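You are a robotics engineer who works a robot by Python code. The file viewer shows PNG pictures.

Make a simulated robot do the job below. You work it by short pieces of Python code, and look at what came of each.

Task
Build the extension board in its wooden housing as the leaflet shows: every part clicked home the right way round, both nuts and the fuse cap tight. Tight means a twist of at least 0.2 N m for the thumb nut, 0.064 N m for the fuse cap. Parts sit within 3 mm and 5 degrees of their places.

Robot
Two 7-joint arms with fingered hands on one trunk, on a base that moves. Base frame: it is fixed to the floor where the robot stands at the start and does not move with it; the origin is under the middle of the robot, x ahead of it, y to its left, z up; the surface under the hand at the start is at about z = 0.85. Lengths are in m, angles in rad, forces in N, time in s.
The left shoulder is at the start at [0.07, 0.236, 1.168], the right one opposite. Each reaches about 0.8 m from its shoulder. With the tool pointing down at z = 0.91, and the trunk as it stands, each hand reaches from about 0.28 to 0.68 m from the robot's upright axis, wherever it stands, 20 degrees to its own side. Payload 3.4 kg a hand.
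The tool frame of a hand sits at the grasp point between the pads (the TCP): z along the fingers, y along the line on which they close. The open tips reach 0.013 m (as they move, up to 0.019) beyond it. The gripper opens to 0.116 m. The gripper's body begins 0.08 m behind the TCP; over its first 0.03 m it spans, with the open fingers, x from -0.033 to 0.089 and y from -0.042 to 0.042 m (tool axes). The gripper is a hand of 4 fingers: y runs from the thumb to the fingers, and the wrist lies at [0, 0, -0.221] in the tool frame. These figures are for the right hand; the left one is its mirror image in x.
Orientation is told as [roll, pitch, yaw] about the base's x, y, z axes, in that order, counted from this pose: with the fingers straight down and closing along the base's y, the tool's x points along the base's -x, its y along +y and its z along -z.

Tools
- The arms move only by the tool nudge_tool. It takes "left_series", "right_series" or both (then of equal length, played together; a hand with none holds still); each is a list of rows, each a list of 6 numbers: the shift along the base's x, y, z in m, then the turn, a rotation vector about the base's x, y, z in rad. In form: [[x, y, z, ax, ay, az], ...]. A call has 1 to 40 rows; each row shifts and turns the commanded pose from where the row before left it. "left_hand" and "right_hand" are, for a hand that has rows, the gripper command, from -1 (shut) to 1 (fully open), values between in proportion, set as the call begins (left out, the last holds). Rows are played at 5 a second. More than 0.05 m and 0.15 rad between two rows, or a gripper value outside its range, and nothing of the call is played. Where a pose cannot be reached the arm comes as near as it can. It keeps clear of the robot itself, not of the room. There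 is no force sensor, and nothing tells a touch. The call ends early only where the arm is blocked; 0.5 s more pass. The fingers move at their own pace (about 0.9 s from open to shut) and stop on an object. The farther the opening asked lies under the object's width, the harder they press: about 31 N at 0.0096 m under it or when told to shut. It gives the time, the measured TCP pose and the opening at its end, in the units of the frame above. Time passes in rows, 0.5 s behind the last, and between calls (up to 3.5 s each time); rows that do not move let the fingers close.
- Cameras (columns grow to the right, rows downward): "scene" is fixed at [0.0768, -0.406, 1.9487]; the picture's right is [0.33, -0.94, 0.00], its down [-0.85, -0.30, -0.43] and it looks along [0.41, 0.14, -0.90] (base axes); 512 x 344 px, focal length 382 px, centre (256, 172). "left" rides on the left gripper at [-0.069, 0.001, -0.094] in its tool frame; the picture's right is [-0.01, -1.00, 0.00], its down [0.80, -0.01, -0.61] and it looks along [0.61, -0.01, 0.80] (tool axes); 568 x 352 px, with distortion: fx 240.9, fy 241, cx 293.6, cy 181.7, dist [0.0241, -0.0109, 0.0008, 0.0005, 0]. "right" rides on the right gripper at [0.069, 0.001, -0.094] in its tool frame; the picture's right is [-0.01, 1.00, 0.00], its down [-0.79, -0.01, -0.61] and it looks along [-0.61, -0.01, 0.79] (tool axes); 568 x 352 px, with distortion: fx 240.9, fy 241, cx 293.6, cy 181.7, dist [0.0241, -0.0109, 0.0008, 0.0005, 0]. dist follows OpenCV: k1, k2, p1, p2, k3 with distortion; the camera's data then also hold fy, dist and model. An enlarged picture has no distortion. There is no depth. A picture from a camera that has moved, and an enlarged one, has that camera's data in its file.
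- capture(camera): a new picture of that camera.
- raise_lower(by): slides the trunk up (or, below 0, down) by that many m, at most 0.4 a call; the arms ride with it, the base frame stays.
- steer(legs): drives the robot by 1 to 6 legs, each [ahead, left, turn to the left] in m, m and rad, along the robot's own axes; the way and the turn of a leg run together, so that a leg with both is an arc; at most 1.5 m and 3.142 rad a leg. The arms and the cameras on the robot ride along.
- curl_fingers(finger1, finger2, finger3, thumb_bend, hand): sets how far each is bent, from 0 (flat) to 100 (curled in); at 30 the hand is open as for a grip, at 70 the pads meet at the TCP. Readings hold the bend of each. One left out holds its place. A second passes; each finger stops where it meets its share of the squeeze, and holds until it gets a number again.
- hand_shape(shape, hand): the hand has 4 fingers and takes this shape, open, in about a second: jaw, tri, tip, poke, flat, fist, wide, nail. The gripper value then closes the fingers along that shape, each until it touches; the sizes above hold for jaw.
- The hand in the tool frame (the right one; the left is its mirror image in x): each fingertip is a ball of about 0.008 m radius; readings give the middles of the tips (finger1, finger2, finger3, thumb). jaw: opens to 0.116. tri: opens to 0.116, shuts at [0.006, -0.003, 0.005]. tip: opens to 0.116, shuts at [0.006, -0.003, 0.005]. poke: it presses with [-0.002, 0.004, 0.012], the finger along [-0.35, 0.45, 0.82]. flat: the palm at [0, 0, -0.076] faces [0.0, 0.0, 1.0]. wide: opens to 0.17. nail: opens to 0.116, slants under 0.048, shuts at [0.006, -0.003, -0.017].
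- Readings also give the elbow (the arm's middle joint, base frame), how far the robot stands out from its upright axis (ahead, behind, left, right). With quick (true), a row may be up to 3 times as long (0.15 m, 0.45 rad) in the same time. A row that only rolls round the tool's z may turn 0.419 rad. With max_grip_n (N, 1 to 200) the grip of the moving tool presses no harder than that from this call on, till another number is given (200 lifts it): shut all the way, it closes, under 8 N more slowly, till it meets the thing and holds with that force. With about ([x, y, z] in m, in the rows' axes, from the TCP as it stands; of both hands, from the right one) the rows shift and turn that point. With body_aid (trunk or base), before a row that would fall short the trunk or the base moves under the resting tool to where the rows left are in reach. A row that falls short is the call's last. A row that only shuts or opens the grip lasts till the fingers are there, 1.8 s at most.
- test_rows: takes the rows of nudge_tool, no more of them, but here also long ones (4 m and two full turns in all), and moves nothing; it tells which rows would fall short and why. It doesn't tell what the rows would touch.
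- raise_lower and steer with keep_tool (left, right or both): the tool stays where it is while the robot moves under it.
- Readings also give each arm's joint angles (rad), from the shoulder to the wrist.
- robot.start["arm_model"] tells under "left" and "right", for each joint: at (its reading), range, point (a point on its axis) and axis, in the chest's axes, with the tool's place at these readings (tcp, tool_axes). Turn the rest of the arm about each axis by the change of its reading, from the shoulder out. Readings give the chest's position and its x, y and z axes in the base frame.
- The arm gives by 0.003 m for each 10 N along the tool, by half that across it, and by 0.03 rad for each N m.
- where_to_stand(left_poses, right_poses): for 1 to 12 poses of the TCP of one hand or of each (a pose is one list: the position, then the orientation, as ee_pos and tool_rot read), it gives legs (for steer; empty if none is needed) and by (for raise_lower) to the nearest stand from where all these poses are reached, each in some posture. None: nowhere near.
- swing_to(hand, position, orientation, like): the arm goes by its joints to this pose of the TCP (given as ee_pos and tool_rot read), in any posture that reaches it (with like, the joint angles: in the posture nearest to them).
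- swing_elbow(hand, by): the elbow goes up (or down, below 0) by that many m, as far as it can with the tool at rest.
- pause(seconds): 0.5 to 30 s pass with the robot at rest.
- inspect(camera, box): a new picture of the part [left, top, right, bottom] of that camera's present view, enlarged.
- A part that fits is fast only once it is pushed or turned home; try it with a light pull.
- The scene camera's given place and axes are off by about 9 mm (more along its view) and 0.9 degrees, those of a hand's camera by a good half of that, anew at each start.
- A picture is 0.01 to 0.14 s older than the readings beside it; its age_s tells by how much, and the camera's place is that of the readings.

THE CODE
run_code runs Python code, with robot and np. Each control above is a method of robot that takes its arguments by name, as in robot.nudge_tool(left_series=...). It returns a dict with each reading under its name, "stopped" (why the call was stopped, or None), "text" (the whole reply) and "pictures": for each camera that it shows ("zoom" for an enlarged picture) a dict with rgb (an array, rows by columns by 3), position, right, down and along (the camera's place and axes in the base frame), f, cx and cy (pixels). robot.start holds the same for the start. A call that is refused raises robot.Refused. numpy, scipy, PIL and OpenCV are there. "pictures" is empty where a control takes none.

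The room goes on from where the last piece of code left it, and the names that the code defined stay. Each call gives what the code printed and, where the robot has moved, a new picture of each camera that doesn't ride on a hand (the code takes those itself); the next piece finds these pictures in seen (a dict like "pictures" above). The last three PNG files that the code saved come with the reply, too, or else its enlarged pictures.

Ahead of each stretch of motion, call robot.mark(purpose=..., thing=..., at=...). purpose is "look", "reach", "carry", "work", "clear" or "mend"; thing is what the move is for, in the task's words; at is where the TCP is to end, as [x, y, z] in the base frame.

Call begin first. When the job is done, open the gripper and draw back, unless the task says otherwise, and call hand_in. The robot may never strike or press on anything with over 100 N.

Request:
begin()

```text
The code runs in /workdir/runs/start0.
time: 0.0
left_ee_pos: [0.5211, 0.0386, 1.1097]
left_tool_rot: [0.003, 0.004, 0.001]
left_width: 0.1159
left_shape: jaw
left_bend: [30.0, 30.0, 30.0, 30.0]
left_fingertips: [[-0.0184, 0.0657, 0.0051], [0.0183, 0.0663, 0.0057], [0.0186, -0.0655, 0.0048], [-0.0184, -0.0663, 0.0051]]
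left_joint angles: [1.744, 0.192, -1.281, 1.147, -1.545, 1.934, -0.586]
left_elbow: [0.3357, 0.2612, 1.2222]
right_ee_pos: [0.3816, -0.3704, 1.1123]
right_tool_rot: [0.002, -0.001, 0.002]
right_width: 0.1162
right_shape: jaw
right_bend: [30.0, 30.0, 30.0, 30.0]
right_fingertips: [[0.019, 0.0657, 0.0049], [-0.019, 0.0668, 0.0053], [-0.0184, -0.0665, 0.0042], [0.0194, -0.066, 0.0045]]
right_joint angles: [0.047, 2.108, 0.197, 1.936, -0.984, 1.587, 1.983]
right_elbow: [0.0903, -0.4689, 1.3124]
trunk travel left (down, up): [-0.675, 0.265]
robot x, y, heading: [0.0025, -0.0022, -0.004]
stands out: [0.618, 0.263, 0.333, 0.545]
chest position: [0.0031, -0.0023, 1.1678]
chest axes: [[1.0, 0.0, -0.0026], [0.0, 1.0, 0.0013], [0.0026, -0.0013, 1.0]]
at 0 s; pictures: scene
```

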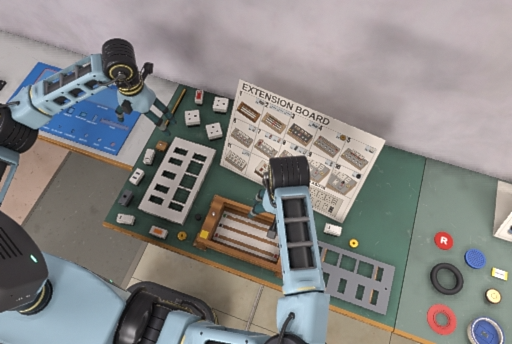

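```python
from PIL import Image
import json
def save(p,name,scale=1):
    im=Image.fromarray(p['rgb'])
    if scale!=1: im=im.resize((int(im.width*scale),int(im.height*scale)),Image.LANCZOS)
    im.save(name)
print(robot.start.keys())
r=robot.inspect(camera='scene',box=[215,75,395,225]); z=r['pictures']['zoom']; print(z['rgb'].shape,{k:v for k,v in z.items() if k!='rgb'}); save(z,'a.png')
r=robot.capture(camera='left'); L0=r['pictures']['left']; save(L0,'b.png',2)
r=robot.capture(camera='right'); R0=r['pictures']['right']; save(R0,'c.png',2)
print({k:v for k,v in R0.items() if k!='rgb'})
print(robot.start['arm_model'])
```

```text
dict_keys(['stopped', 'text', 'time', 'left_ee_pos', 'left_tool_rot', 'left_width', 'left_shape', 'left_bend', 'left_fingertips', 'left_joint angles', 'left_elbow', 'right_ee_pos', 'right_tool_rot', 'right_width', 'right_shape', 'right_bend', 'right_fingertips', 'right_joint angles', 'right_elbow', 'trunk travel left (down, up)', 'robot x, y, heading', 'stands out', 'chest position', 'chest axes', 'pictures', 'arm_model'])
(344, 512, 3) {'position': array([ 0.0768, -0.406 ,  1.9487]), 'right': array([ 0.3296, -0.9441,  0.    ]), 'down': array([-0.8518, -0.2974, -0.4312]), 'along': array([ 0.4071,  0.1421, -0.9023]), 'f': 875.1, 'cx': 143.6, 'cy': 222.5, 'age_s': 0.093}
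{'position': array([ 0.3123, -0.3712,  1.2061]), 'right': array([0.0093, 1.    , 0.0023]), 'down': array([ 0.7951, -0.0089,  0.6064]), 'along': array([ 0.6064, -0.0038, -0.7951]), 'f': 240.9, 'cx': 293.6, 'cy': 181.7, 'fy': 241.0, 'dist': array([ 0.0241, -0.0109,  0.0008,  0.0005,  0.    ]), 'model': 'radial', 'age_s': 0.04}
{'left': {'at': [1.74411, 0.19164, -1.28037, 1.14633, -1.54514, 1.93313, -0.58643], 'range': [[-1.15192, 2.96706], [-0.40143, 2.56563], [-2.56563, 2.56563], [0.03491, 2.51327], [-2.86234, 2.86234], [-2.00713, 2.00713], [-3.00197, 3.00197]], 'point': [[0.067, 0.1707, 0.0001], [0.067, 0.2376, 0.0], [0.1463, 0.2532, 0.014], [0.3351, 0.2627, 0.0559], [0.4089, 0.2032, 0.0914], [0.5154, 0.0426, 0.1653], [0.5156, 0.0425, 0.1103]], 'axis': [[0.0, -1.0, 0.0013], [-0.175, 0.0012, 0.9846], [-0.9666, -0.1906, -0.1715], [0.2213, -0.2823, -0.9334], [-0.5161, 0.7782, -0.3578], [0.8328, 0.5535, 0.0026], [-0.0041, 0.0015, 1.0]], 'slides': [False, False, False, False, False, False, False], 'tcp': [0.5163, 0.0423, -0.0562], 'tool_axes': [[-1.0, -0.0001, -0.0041], [-0.0001, 1.0, -0.0015], [0.0041, -0.0015, -1.0]]}, 'right': {'at': [0.04695, 2.10818, 0.19652, 1.93592, -0.98454, 1.5865, 1.98252], 'range': [[-1.15192, 2.96706], [-0.40143, 2.56563], [-2.56563, 2.56563], [0.03491, 2.51327], [-2.86234, 2.86234], [-2.00713, 2.00713], [-3.00197, 3.00197]], 'point': [[0.067, -0.1677, 0.0005], [0.067, -0.2346, 0.0006], [0.0649, -0.3051, 0.0426], [0.0879, -0.4665, 0.1469], [0.1862, -0.4496, 0.1646], [0.3753, -0.367, 0.1685], [0.3755, -0.3671, 0.1135]], 'axis': [[0.0, -1.0, 0.0013], [-0.9988, -0.0001, -0.0495], [-0.0253, -0.8584, 0.5123], [-0.2367, 0.5031, 0.8312], [0.9163, 0.4002, 0.0188], [-0.4002, 0.9164, -0.003], [0.0041, -0.0015, -1.0]], 'slides': [False, False, False, False,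 False, False, False], 'tcp': [0.3762, -0.3674, -0.0529], 'tool_axes': [[-1.0, 0.0, -0.0041], [0.0, 1.0, -0.0015], [0.0041, -0.0015, -1.0]]}}
at 0 s; pictures: a.png, b.png, c.png
```

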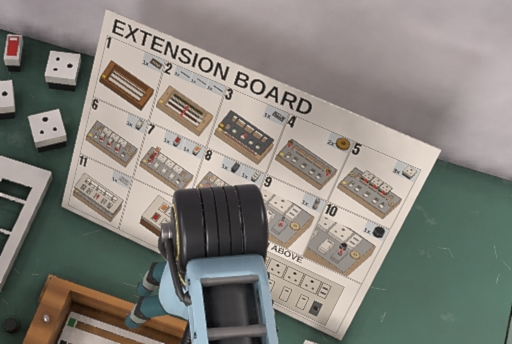

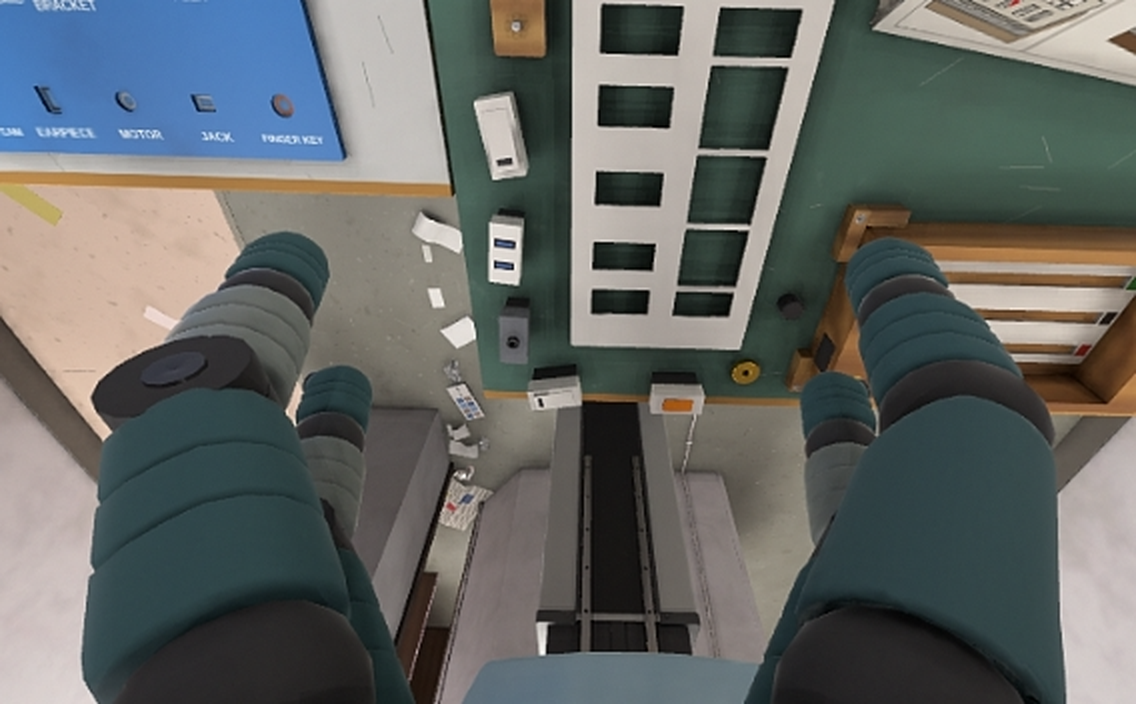

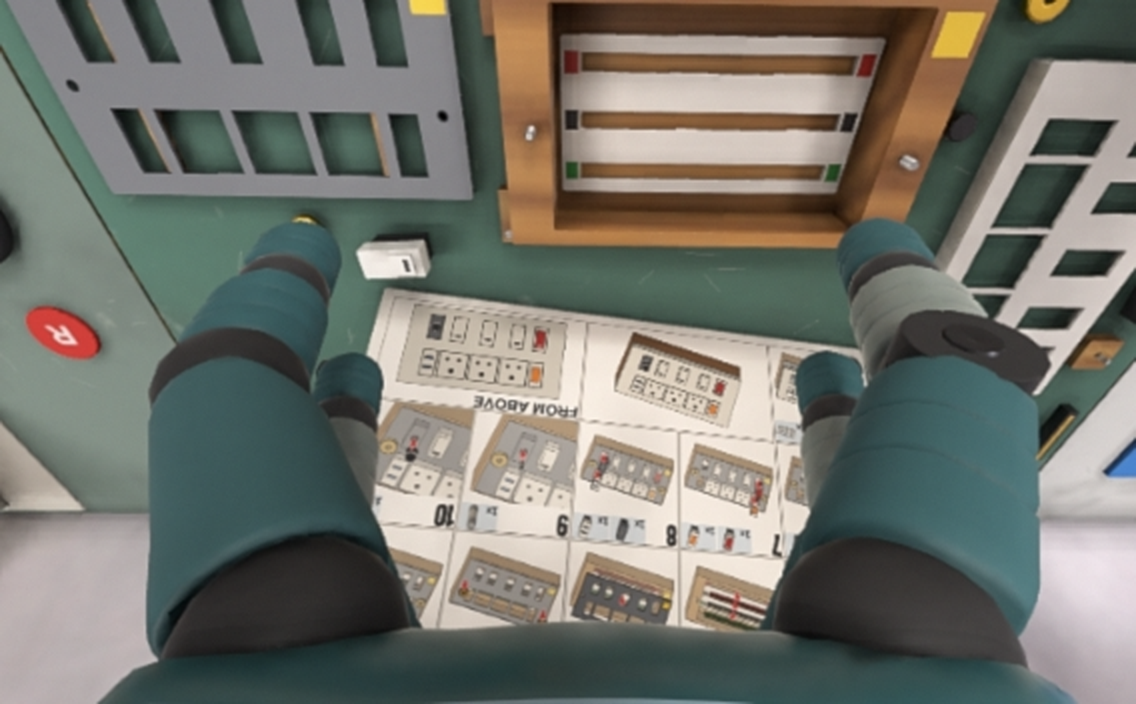

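```python
def zoom(cam,box,name,scale=2,rot=0):
    r=robot.inspect(camera=cam,box=[int(b) for b in box]); z=r['pictures']['zoom']
    im=Image.fromarray(z['rgb'])
    if scale!=1: im=im.resize((int(im.width*scale),int(im.height*scale)),Image.LANCZOS)
    if rot: im=im.rotate(rot,expand=True)
    im.save(name); return z
zoom('scene',[228,85,313,142],'a.png');zoom('scene',[285,105,370,162],'b.png');zoom('scene',[215,120,300,177],'c.png')
```

```text
at 0 s; pictures: a.png, b.png, c.png
```

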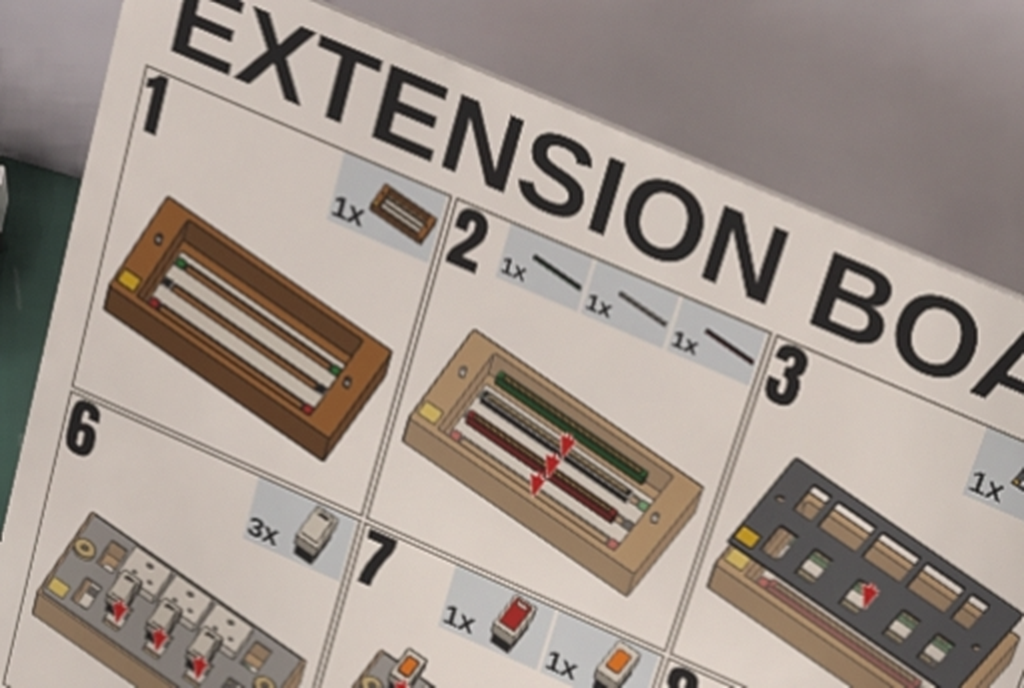

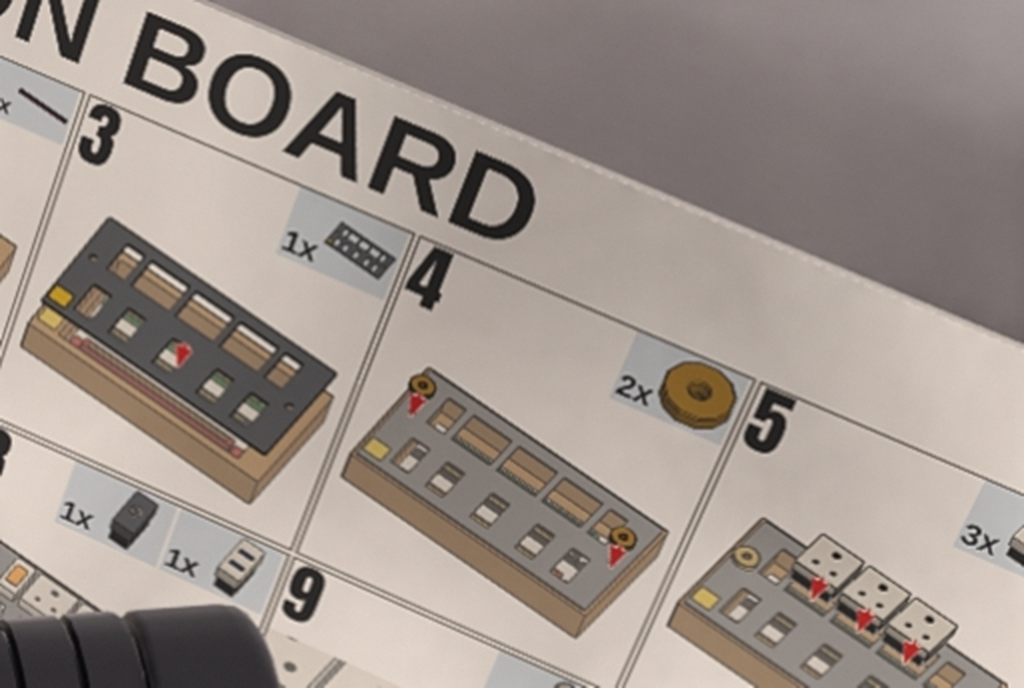

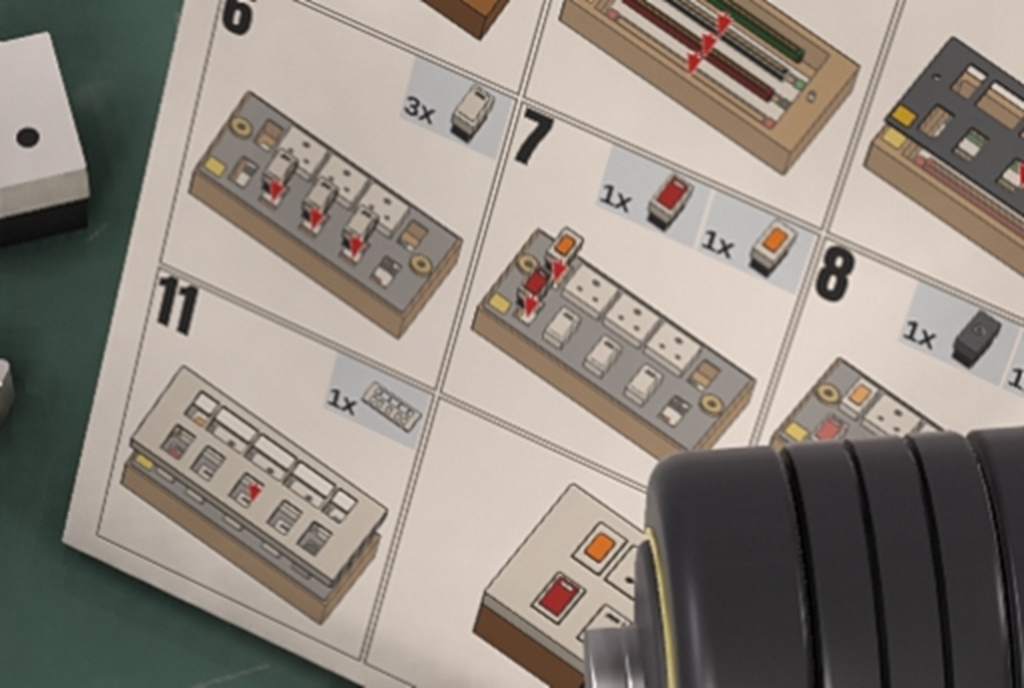

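```python
zoom('right',[185,140,295,210],'a.png',2,180);zoom('right',[180,195,295,270],'b.png',2,180);zoom('right',[285,160,400,280],'c.png',2,180)
```

```text
at 0 s; pictures: a.png, b.png, c.png
```

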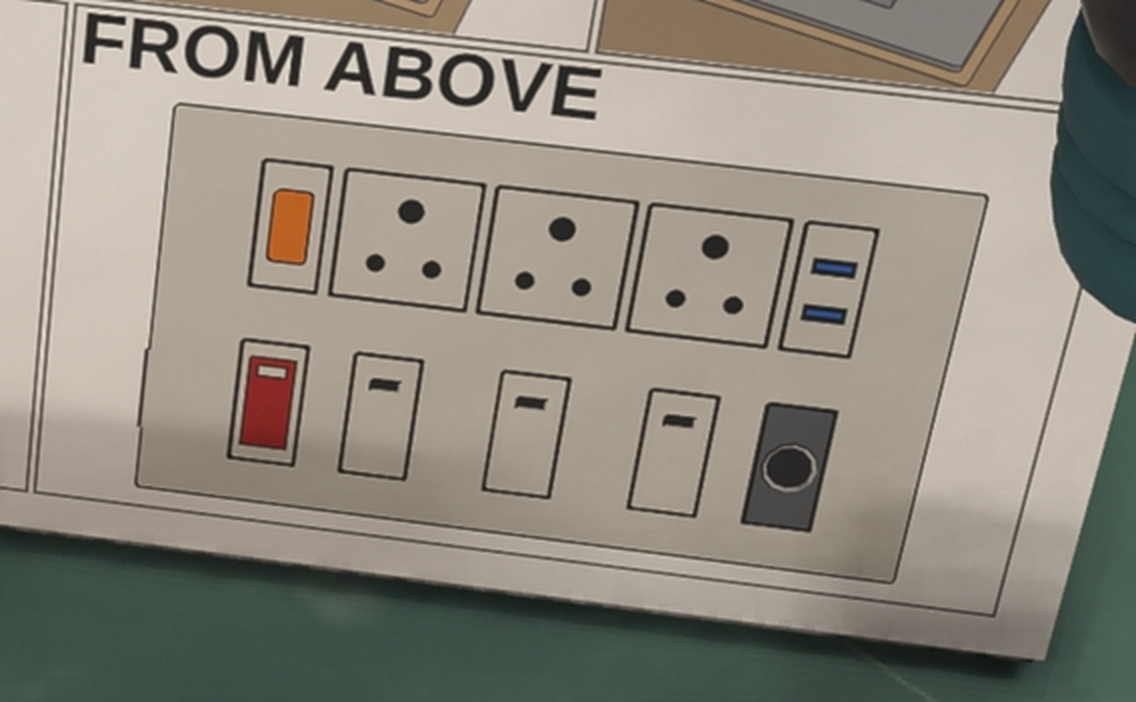

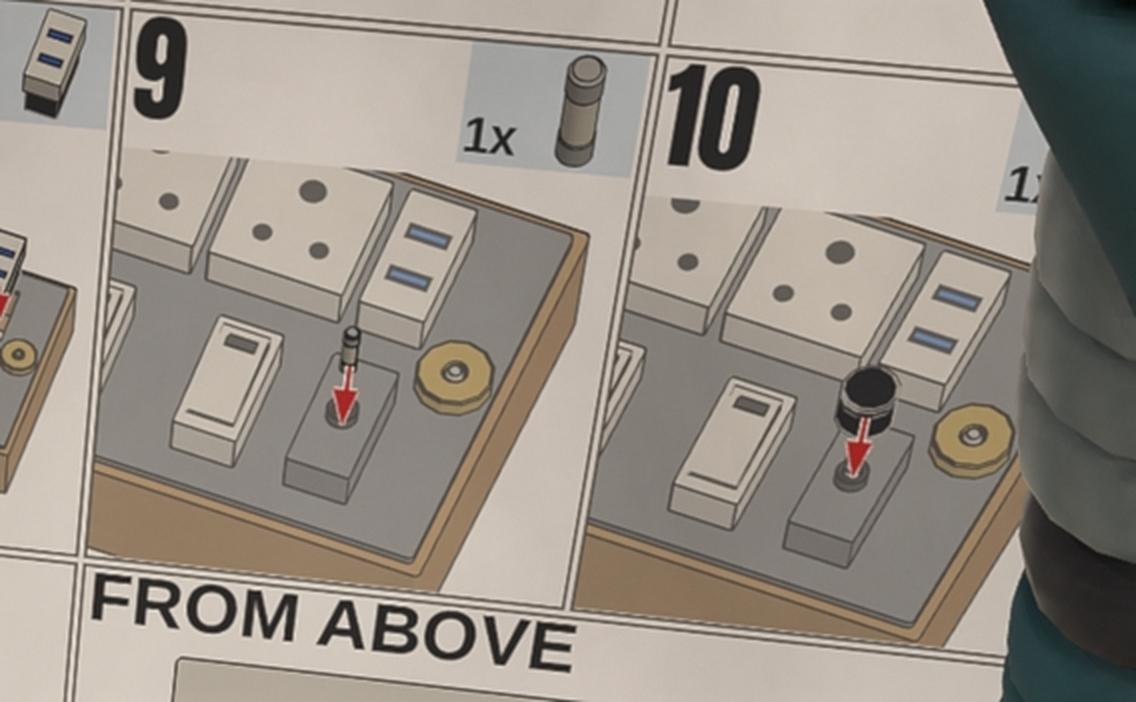

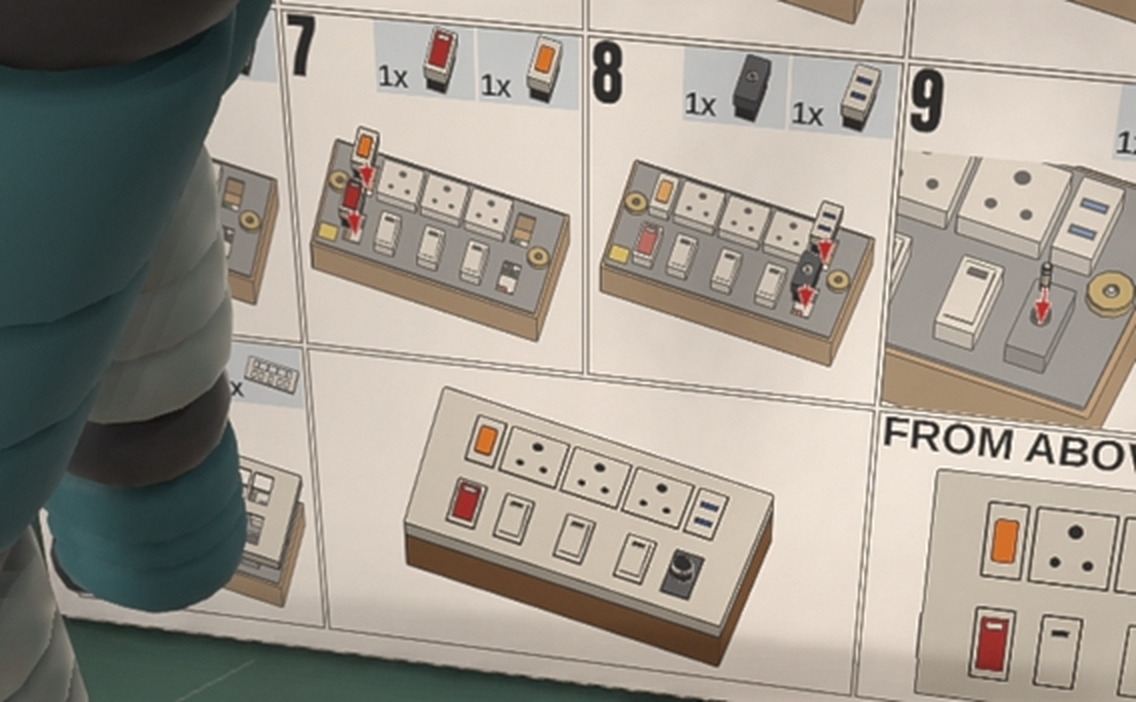

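```python
zoom('scene',[150,80,240,145],'a.png');zoom('scene',[105,130,225,250],'b.png');zoom('scene',[305,135,395,200],'c.png')
```

```text
at 0 s; pictures: a.png, b.png, c.png
```

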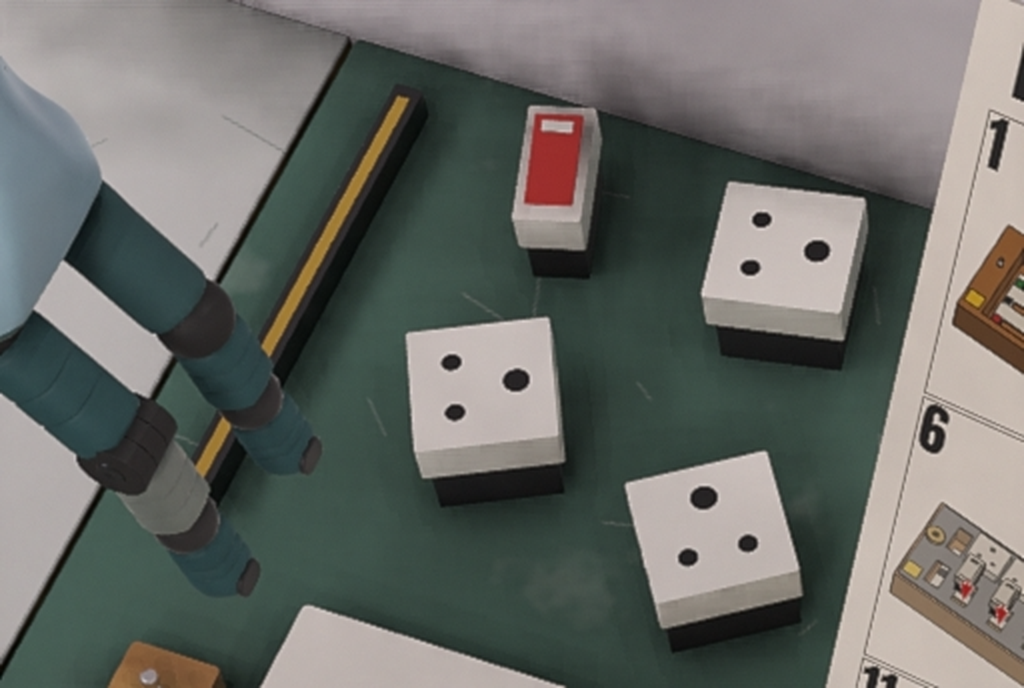

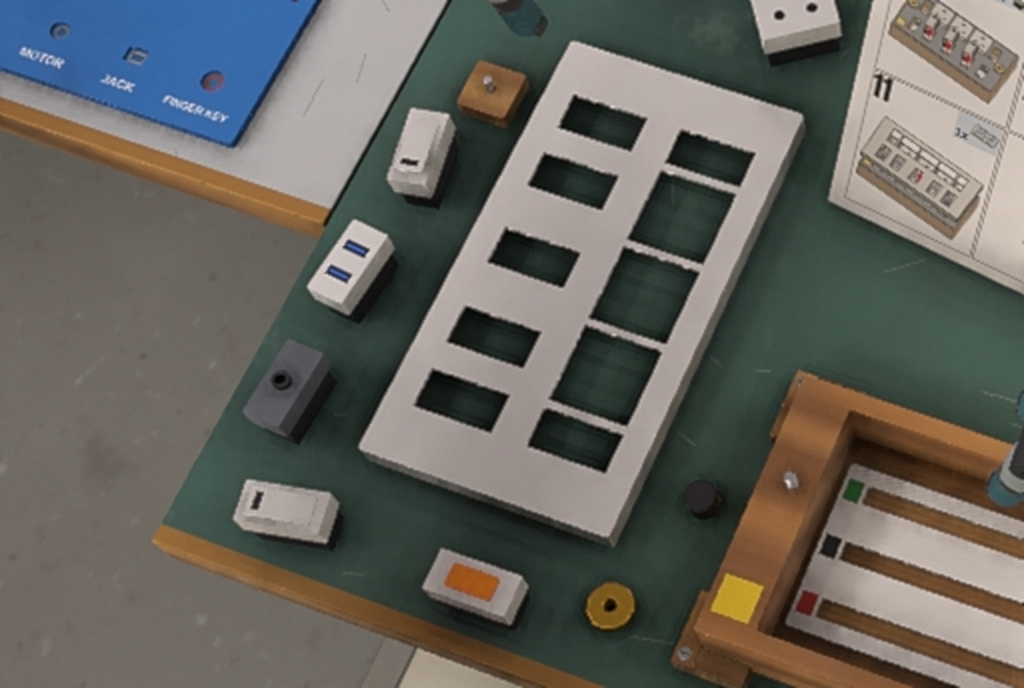

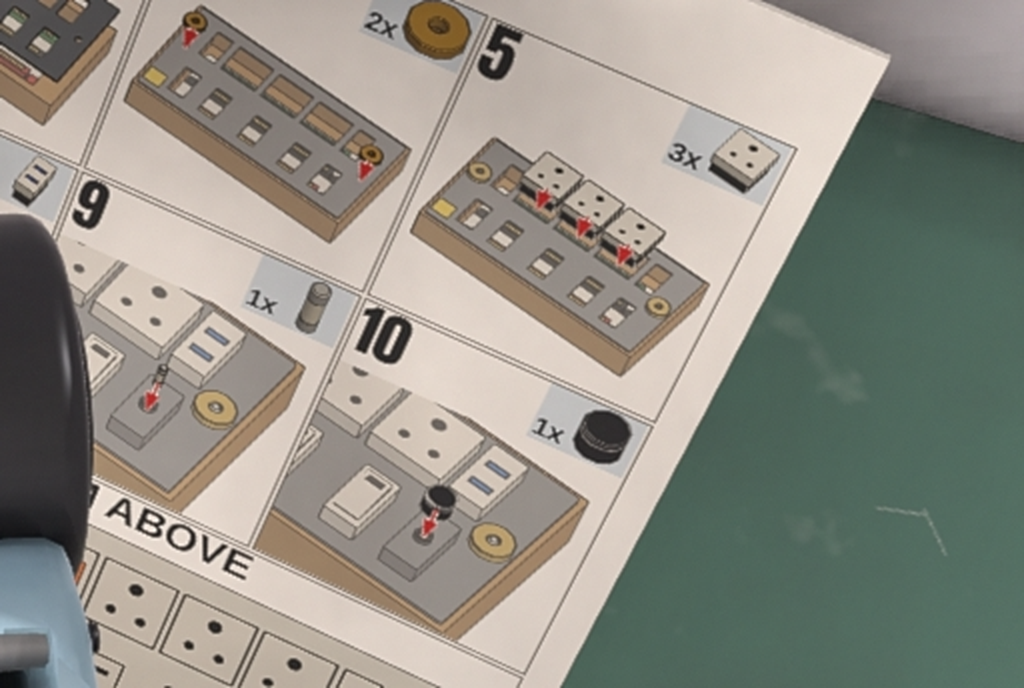

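```python
zoom('scene',[290,205,440,330],'a.png');zoom('scene',[180,180,330,290],'b.png');zoom('scene',[0,0,512,344],'c.png',2.5)
```

```text
at 0 s; pictures: a.png, b.png, c.png
```

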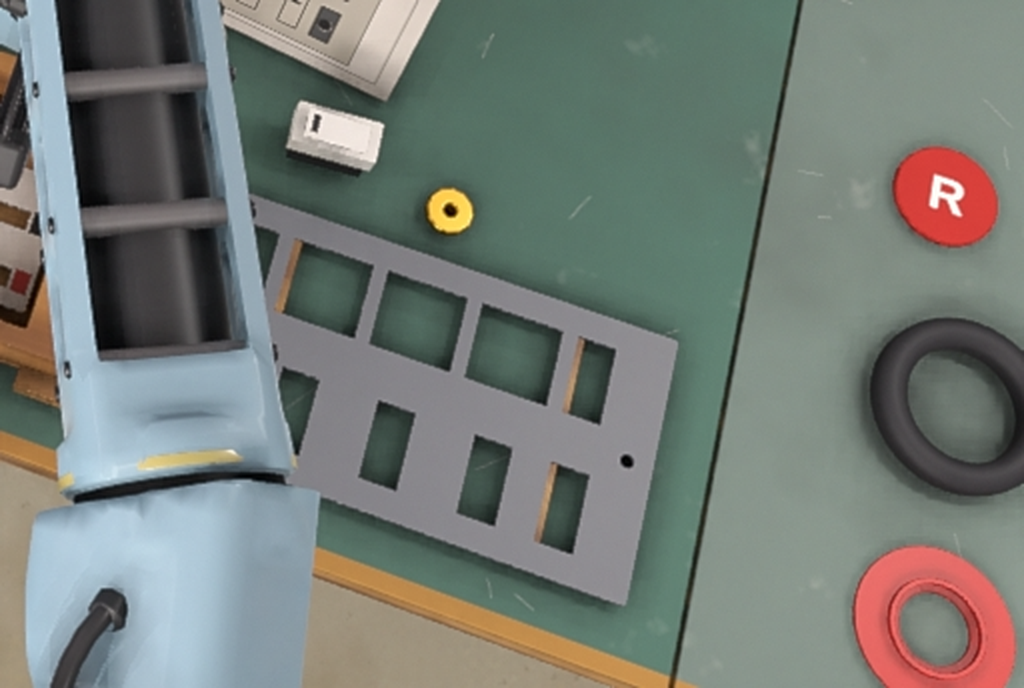

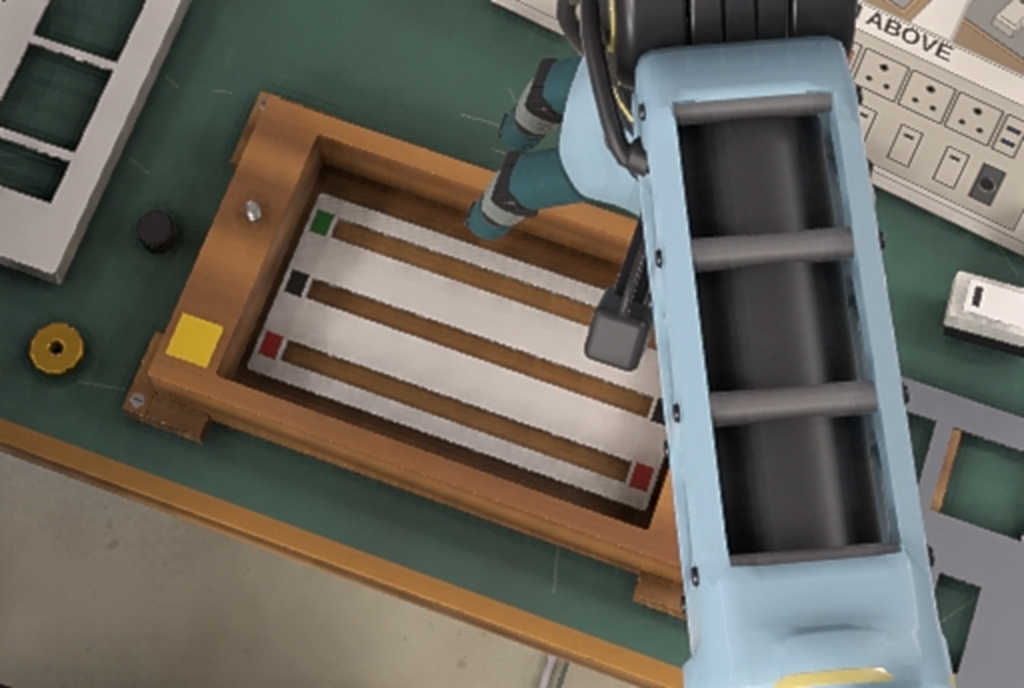

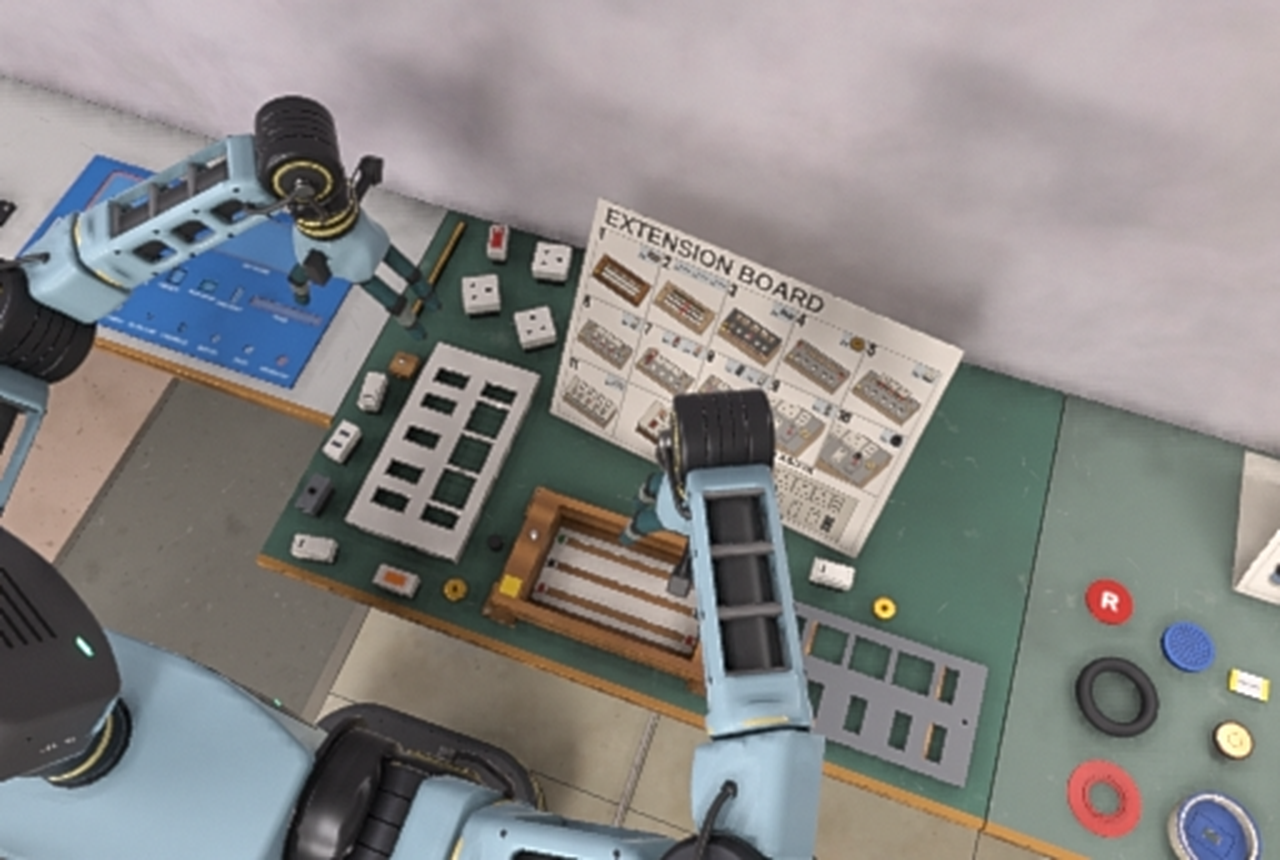

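```python
zoom('left',[380,0,568,130],'a.png');zoom('right',[440,120,568,260],'b.png');zoom('right',[0,0,260,170],'c.png')
```

```text
at 0 s; pictures: a.png, b.png, c.png
```

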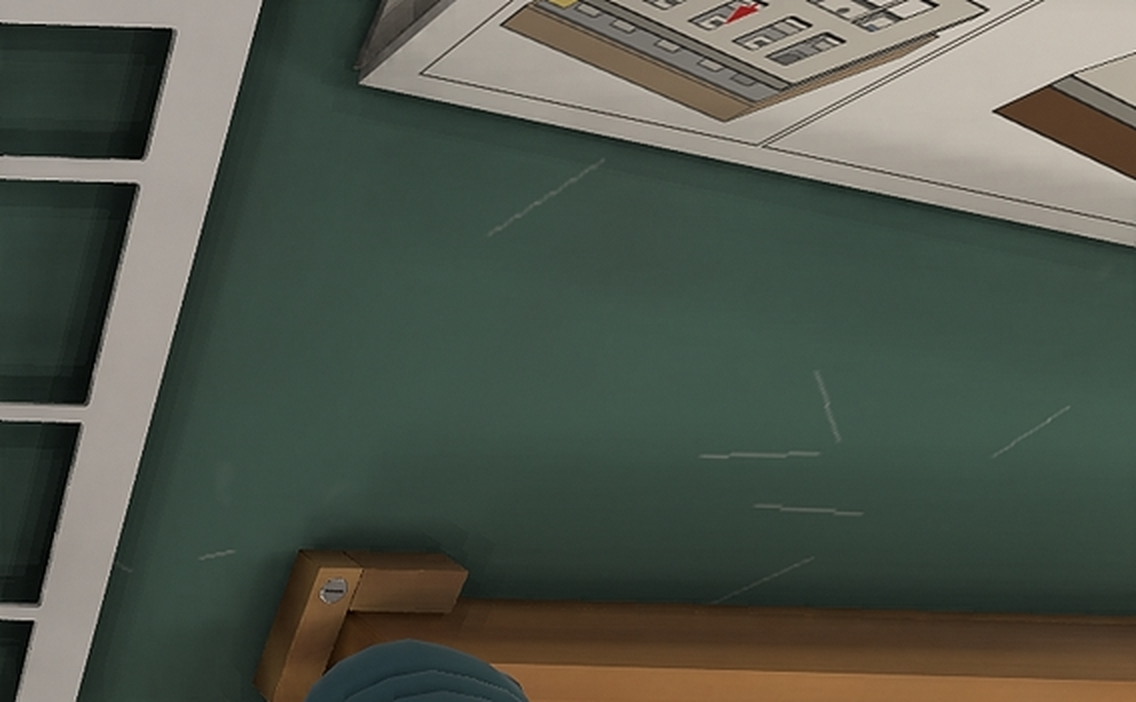

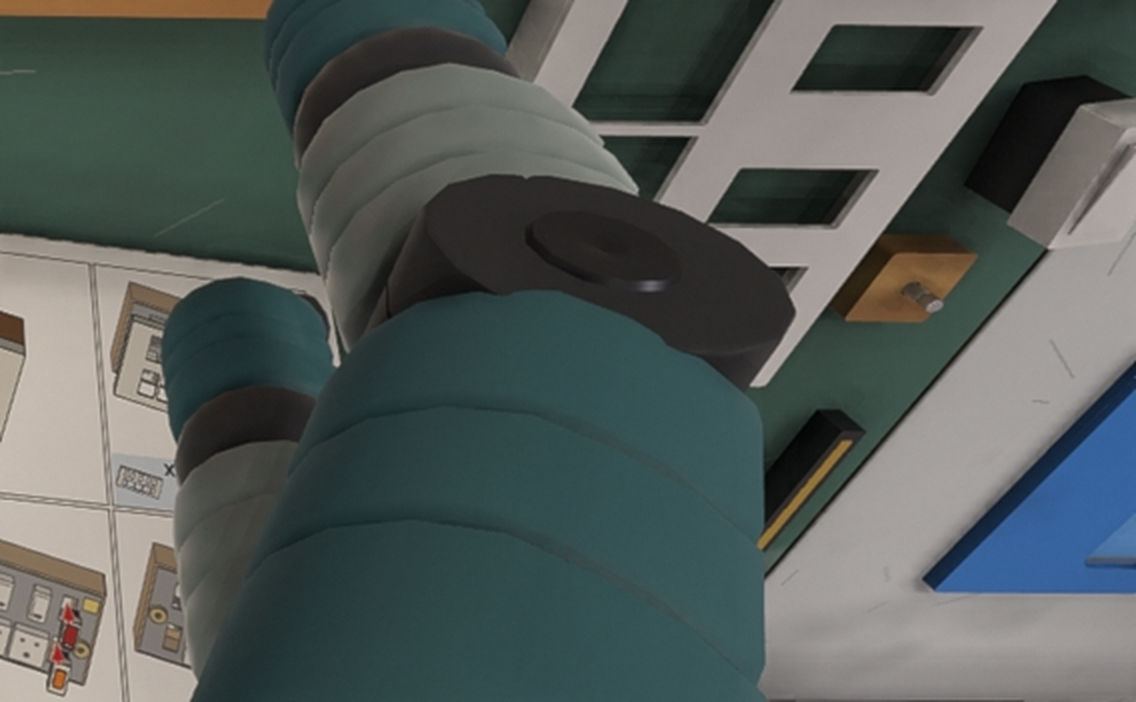

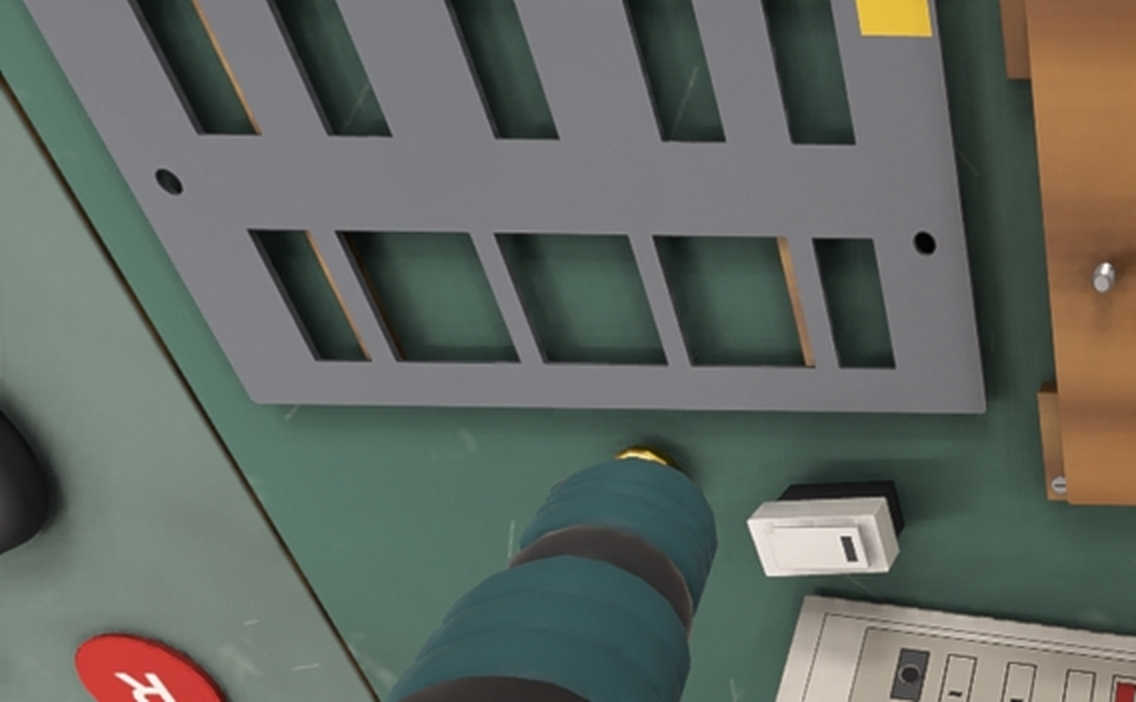

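```python
import cv2
from scipy.spatial.transform import Rotation as Rot
np.set_printoptions(precision=4,suppress=True,linewidth=150)
def ray(p,u,v):
    if 'dist' in p and p.get('dist') is not None:
        K=np.array([[p['f'],0,p['cx']],[0,p.get('fy',p['f']),p['cy']],[0,0,1.]])
        x,y=cv2.undistortPoints(np.array([[[u,v]]],float),K,np.array(p['dist']))[0,0]
    else: x,y=(u-p['cx'])/p['f'],(v-p['cy'])/p['f']
    d=x*np.array(p['right'])+y*np.array(p['down'])+np.array(p['along'])
    return np.array(p['position']),d/np.linalg.norm(d)
def bp(p,u,v,z):
    o,d=ray(p,u,v); return o+d*(z-o[2])/d[2]
def proj(p,X):
    X=np.atleast_2d(X)-np.array(p['position'])
    c=np.stack([X@p['right'],X@p['down'],X@p['along']],-1)
    x,y=c[:,0]/c[:,2],c[:,1]/c[:,2]
    if 'dist' in p and p.get('dist') is not None:
        k1,k2,p1,p2,k3=p['dist']; r2=x*x+y*y; s=1+k1*r2+k2*r2**2+k3*r2**3
        x,y=x*s+2*p1*x*y+p2*(r2+2*x*x), y*s+p1*(r2+2*y*y)+2*p2*x*y
    return np.stack([x*p['f']+p['cx'],y*p.get('fy',p['f'])+p['cy']],-1)
def tri(obs):
    A=np.zeros((3,3));b=np.zeros(3)
    for p,u,v in obs:
        o,d=ray(p,u,v);M=np.eye(3)-np.outer(d,d);A+=M;b+=M@o
    X=np.linalg.solve(A,b)
    return X,[float(np.linalg.norm(np.cross(X-ray(p,u,v)[0],ray(p,u,v)[1]))) for p,u,v in obs]
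S0=robot.start['pictures']['scene']
for n,(u,v) in dict(leafBL=(552,413),leafBR=(856,556),backL=(448,211),backR=(1063,395),frontL=(259,557),frontR=(983,828),leafTL=(600,199),leafTR=(962,349)).items():
    print(n,bp(S0,u/2.5,v/2.5,0.85), bp(S0,u/2.5,v/2.5,1.05))
```

```text
leafBL [ 0.5581 -0.118   0.85  ] [ 0.4705 -0.1704  1.05  ]
leafBR [ 0.4997 -0.5331  0.85  ] [ 0.4227 -0.5099  1.05  ]
backL [0.8103 0.1416 0.85  ] [0.6768 0.0419 1.05  ]
backR [ 0.8012 -0.7352  0.85  ] [ 0.6694 -0.6753  1.05  ]
frontL [0.2623 0.143  0.85  ] [0.2286 0.0431 1.05  ]
frontR [ 0.2496 -0.7323  0.85  ] [ 0.2182 -0.6729  1.05  ]
leafTL [ 0.9024 -0.0567  0.85  ] [ 0.7521 -0.1202  1.05  ]
leafTR [ 0.8265 -0.598   0.85  ] [ 0.69   -0.5631  1.05  ]
at 0 s; pictures: none, as the robot has not moved
```

```python
zoom('scene',[0,20,190,180],'a.png');zoom('scene',[340,130,512,344],'b.png');zoom('right',[270,0,480,130],'c.png')
```

```text
at 0 s; pictures: a.png, b.png, c.png
```

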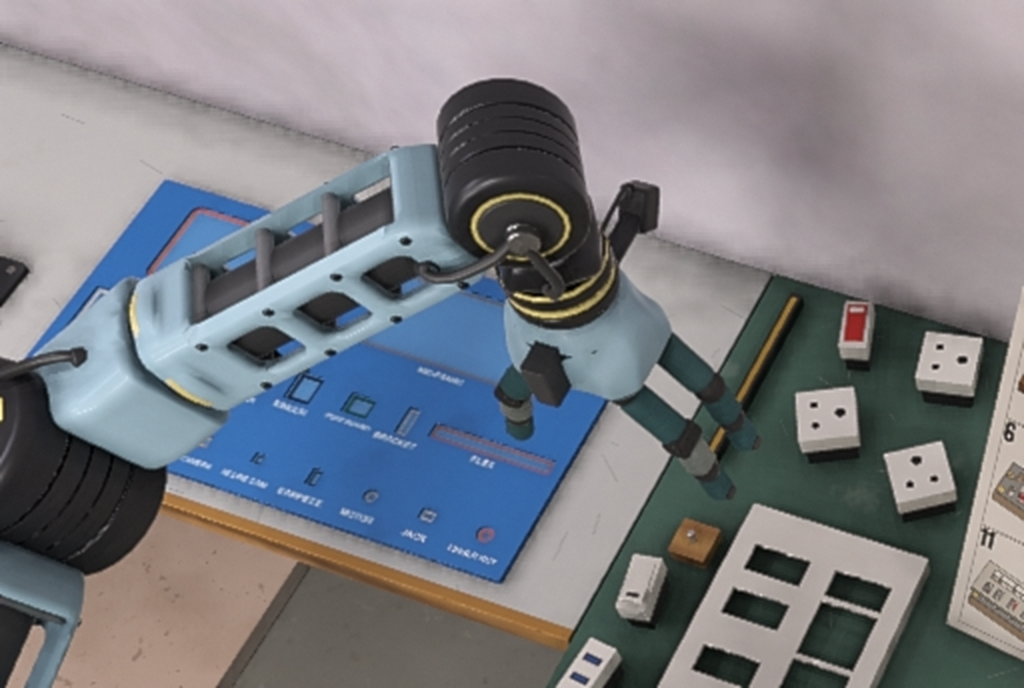

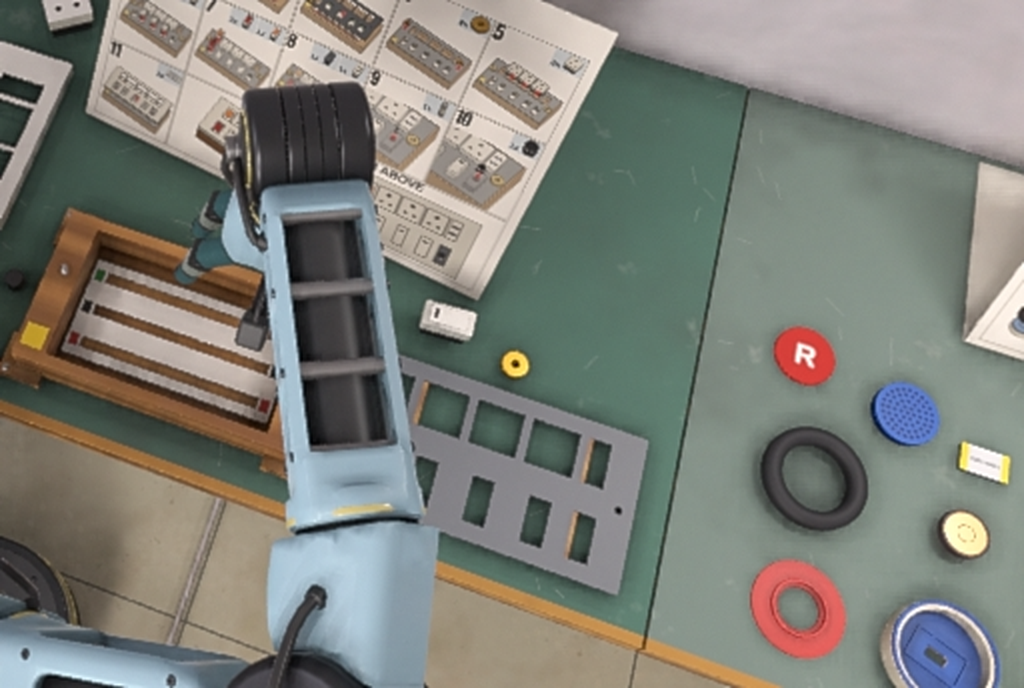

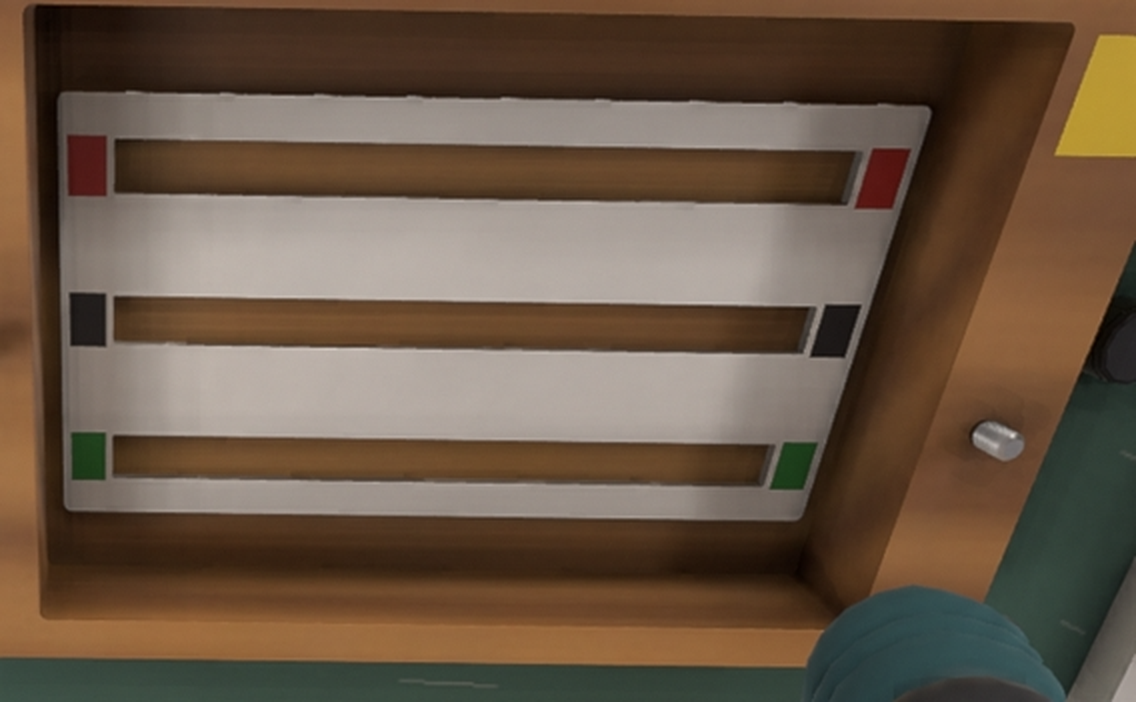

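```python
import time
print(robot.start['text'][:300])
print([m for m in dir(robot) if not m.startswith('_')])
# contact sheet helper: enlarged tiles with known camera data
Z={}
def zz(cam,box,key):
    r=robot.inspect(camera=cam,box=[int(b) for b in box]); Z[key]=r['pictures']['zoom']; return Z[key]
def show(p,name,scale=2,grid=0,pts=None,lines=None):
    im=cv2.resize(p['rgb'],None,fx=scale,fy=scale,interpolation=cv2.INTER_CUBIC)
    if pts is not None:
        for q in proj(p,np.array(pts)):
            cv2.drawMarker(im,(int(round((q[0]+.5)*scale-.5)),int(round((q[1]+.5)*scale-.5))),(255,0,255),cv2.MARKER_CROSS,10,1)
    if lines is not None:
        for l in lines:
            q=proj(p,np.array(l)); q=((q+.5)*scale-.5)
            cv2.polylines(im,[np.round(q*16).astype(np.int32)],False,(255,0,255),1,cv2.LINE_AA,4)
    Image.fromarray(im).save(name)
show(zz('right',[230,0,500,140],'r_h'),'a.png'); show(zz('scene',[185,185,300,275],'s_h'),'b.png'); show(zz('left',[225,0,460,220],'l_p'),'c.png')
```

```text
time: 0.0
left_ee_pos: [0.5211, 0.0386, 1.1097]
left_tool_rot: [0.003, 0.004, 0.001]
left_width: 0.1159
left_shape: jaw
left_bend: [30.0, 30.0, 30.0, 30.0]
left_fingertips: [[-0.0184, 0.0657, 0.0051], [0.0183, 0.0663, 0.0057], [0.0186, -0.0655, 0.0048], [-0.0184, -0.0663, 0.0051]]
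left_joint angles:
['Refused', 'start']
at 0 s; pictures: a.png, b.png, c.png
```

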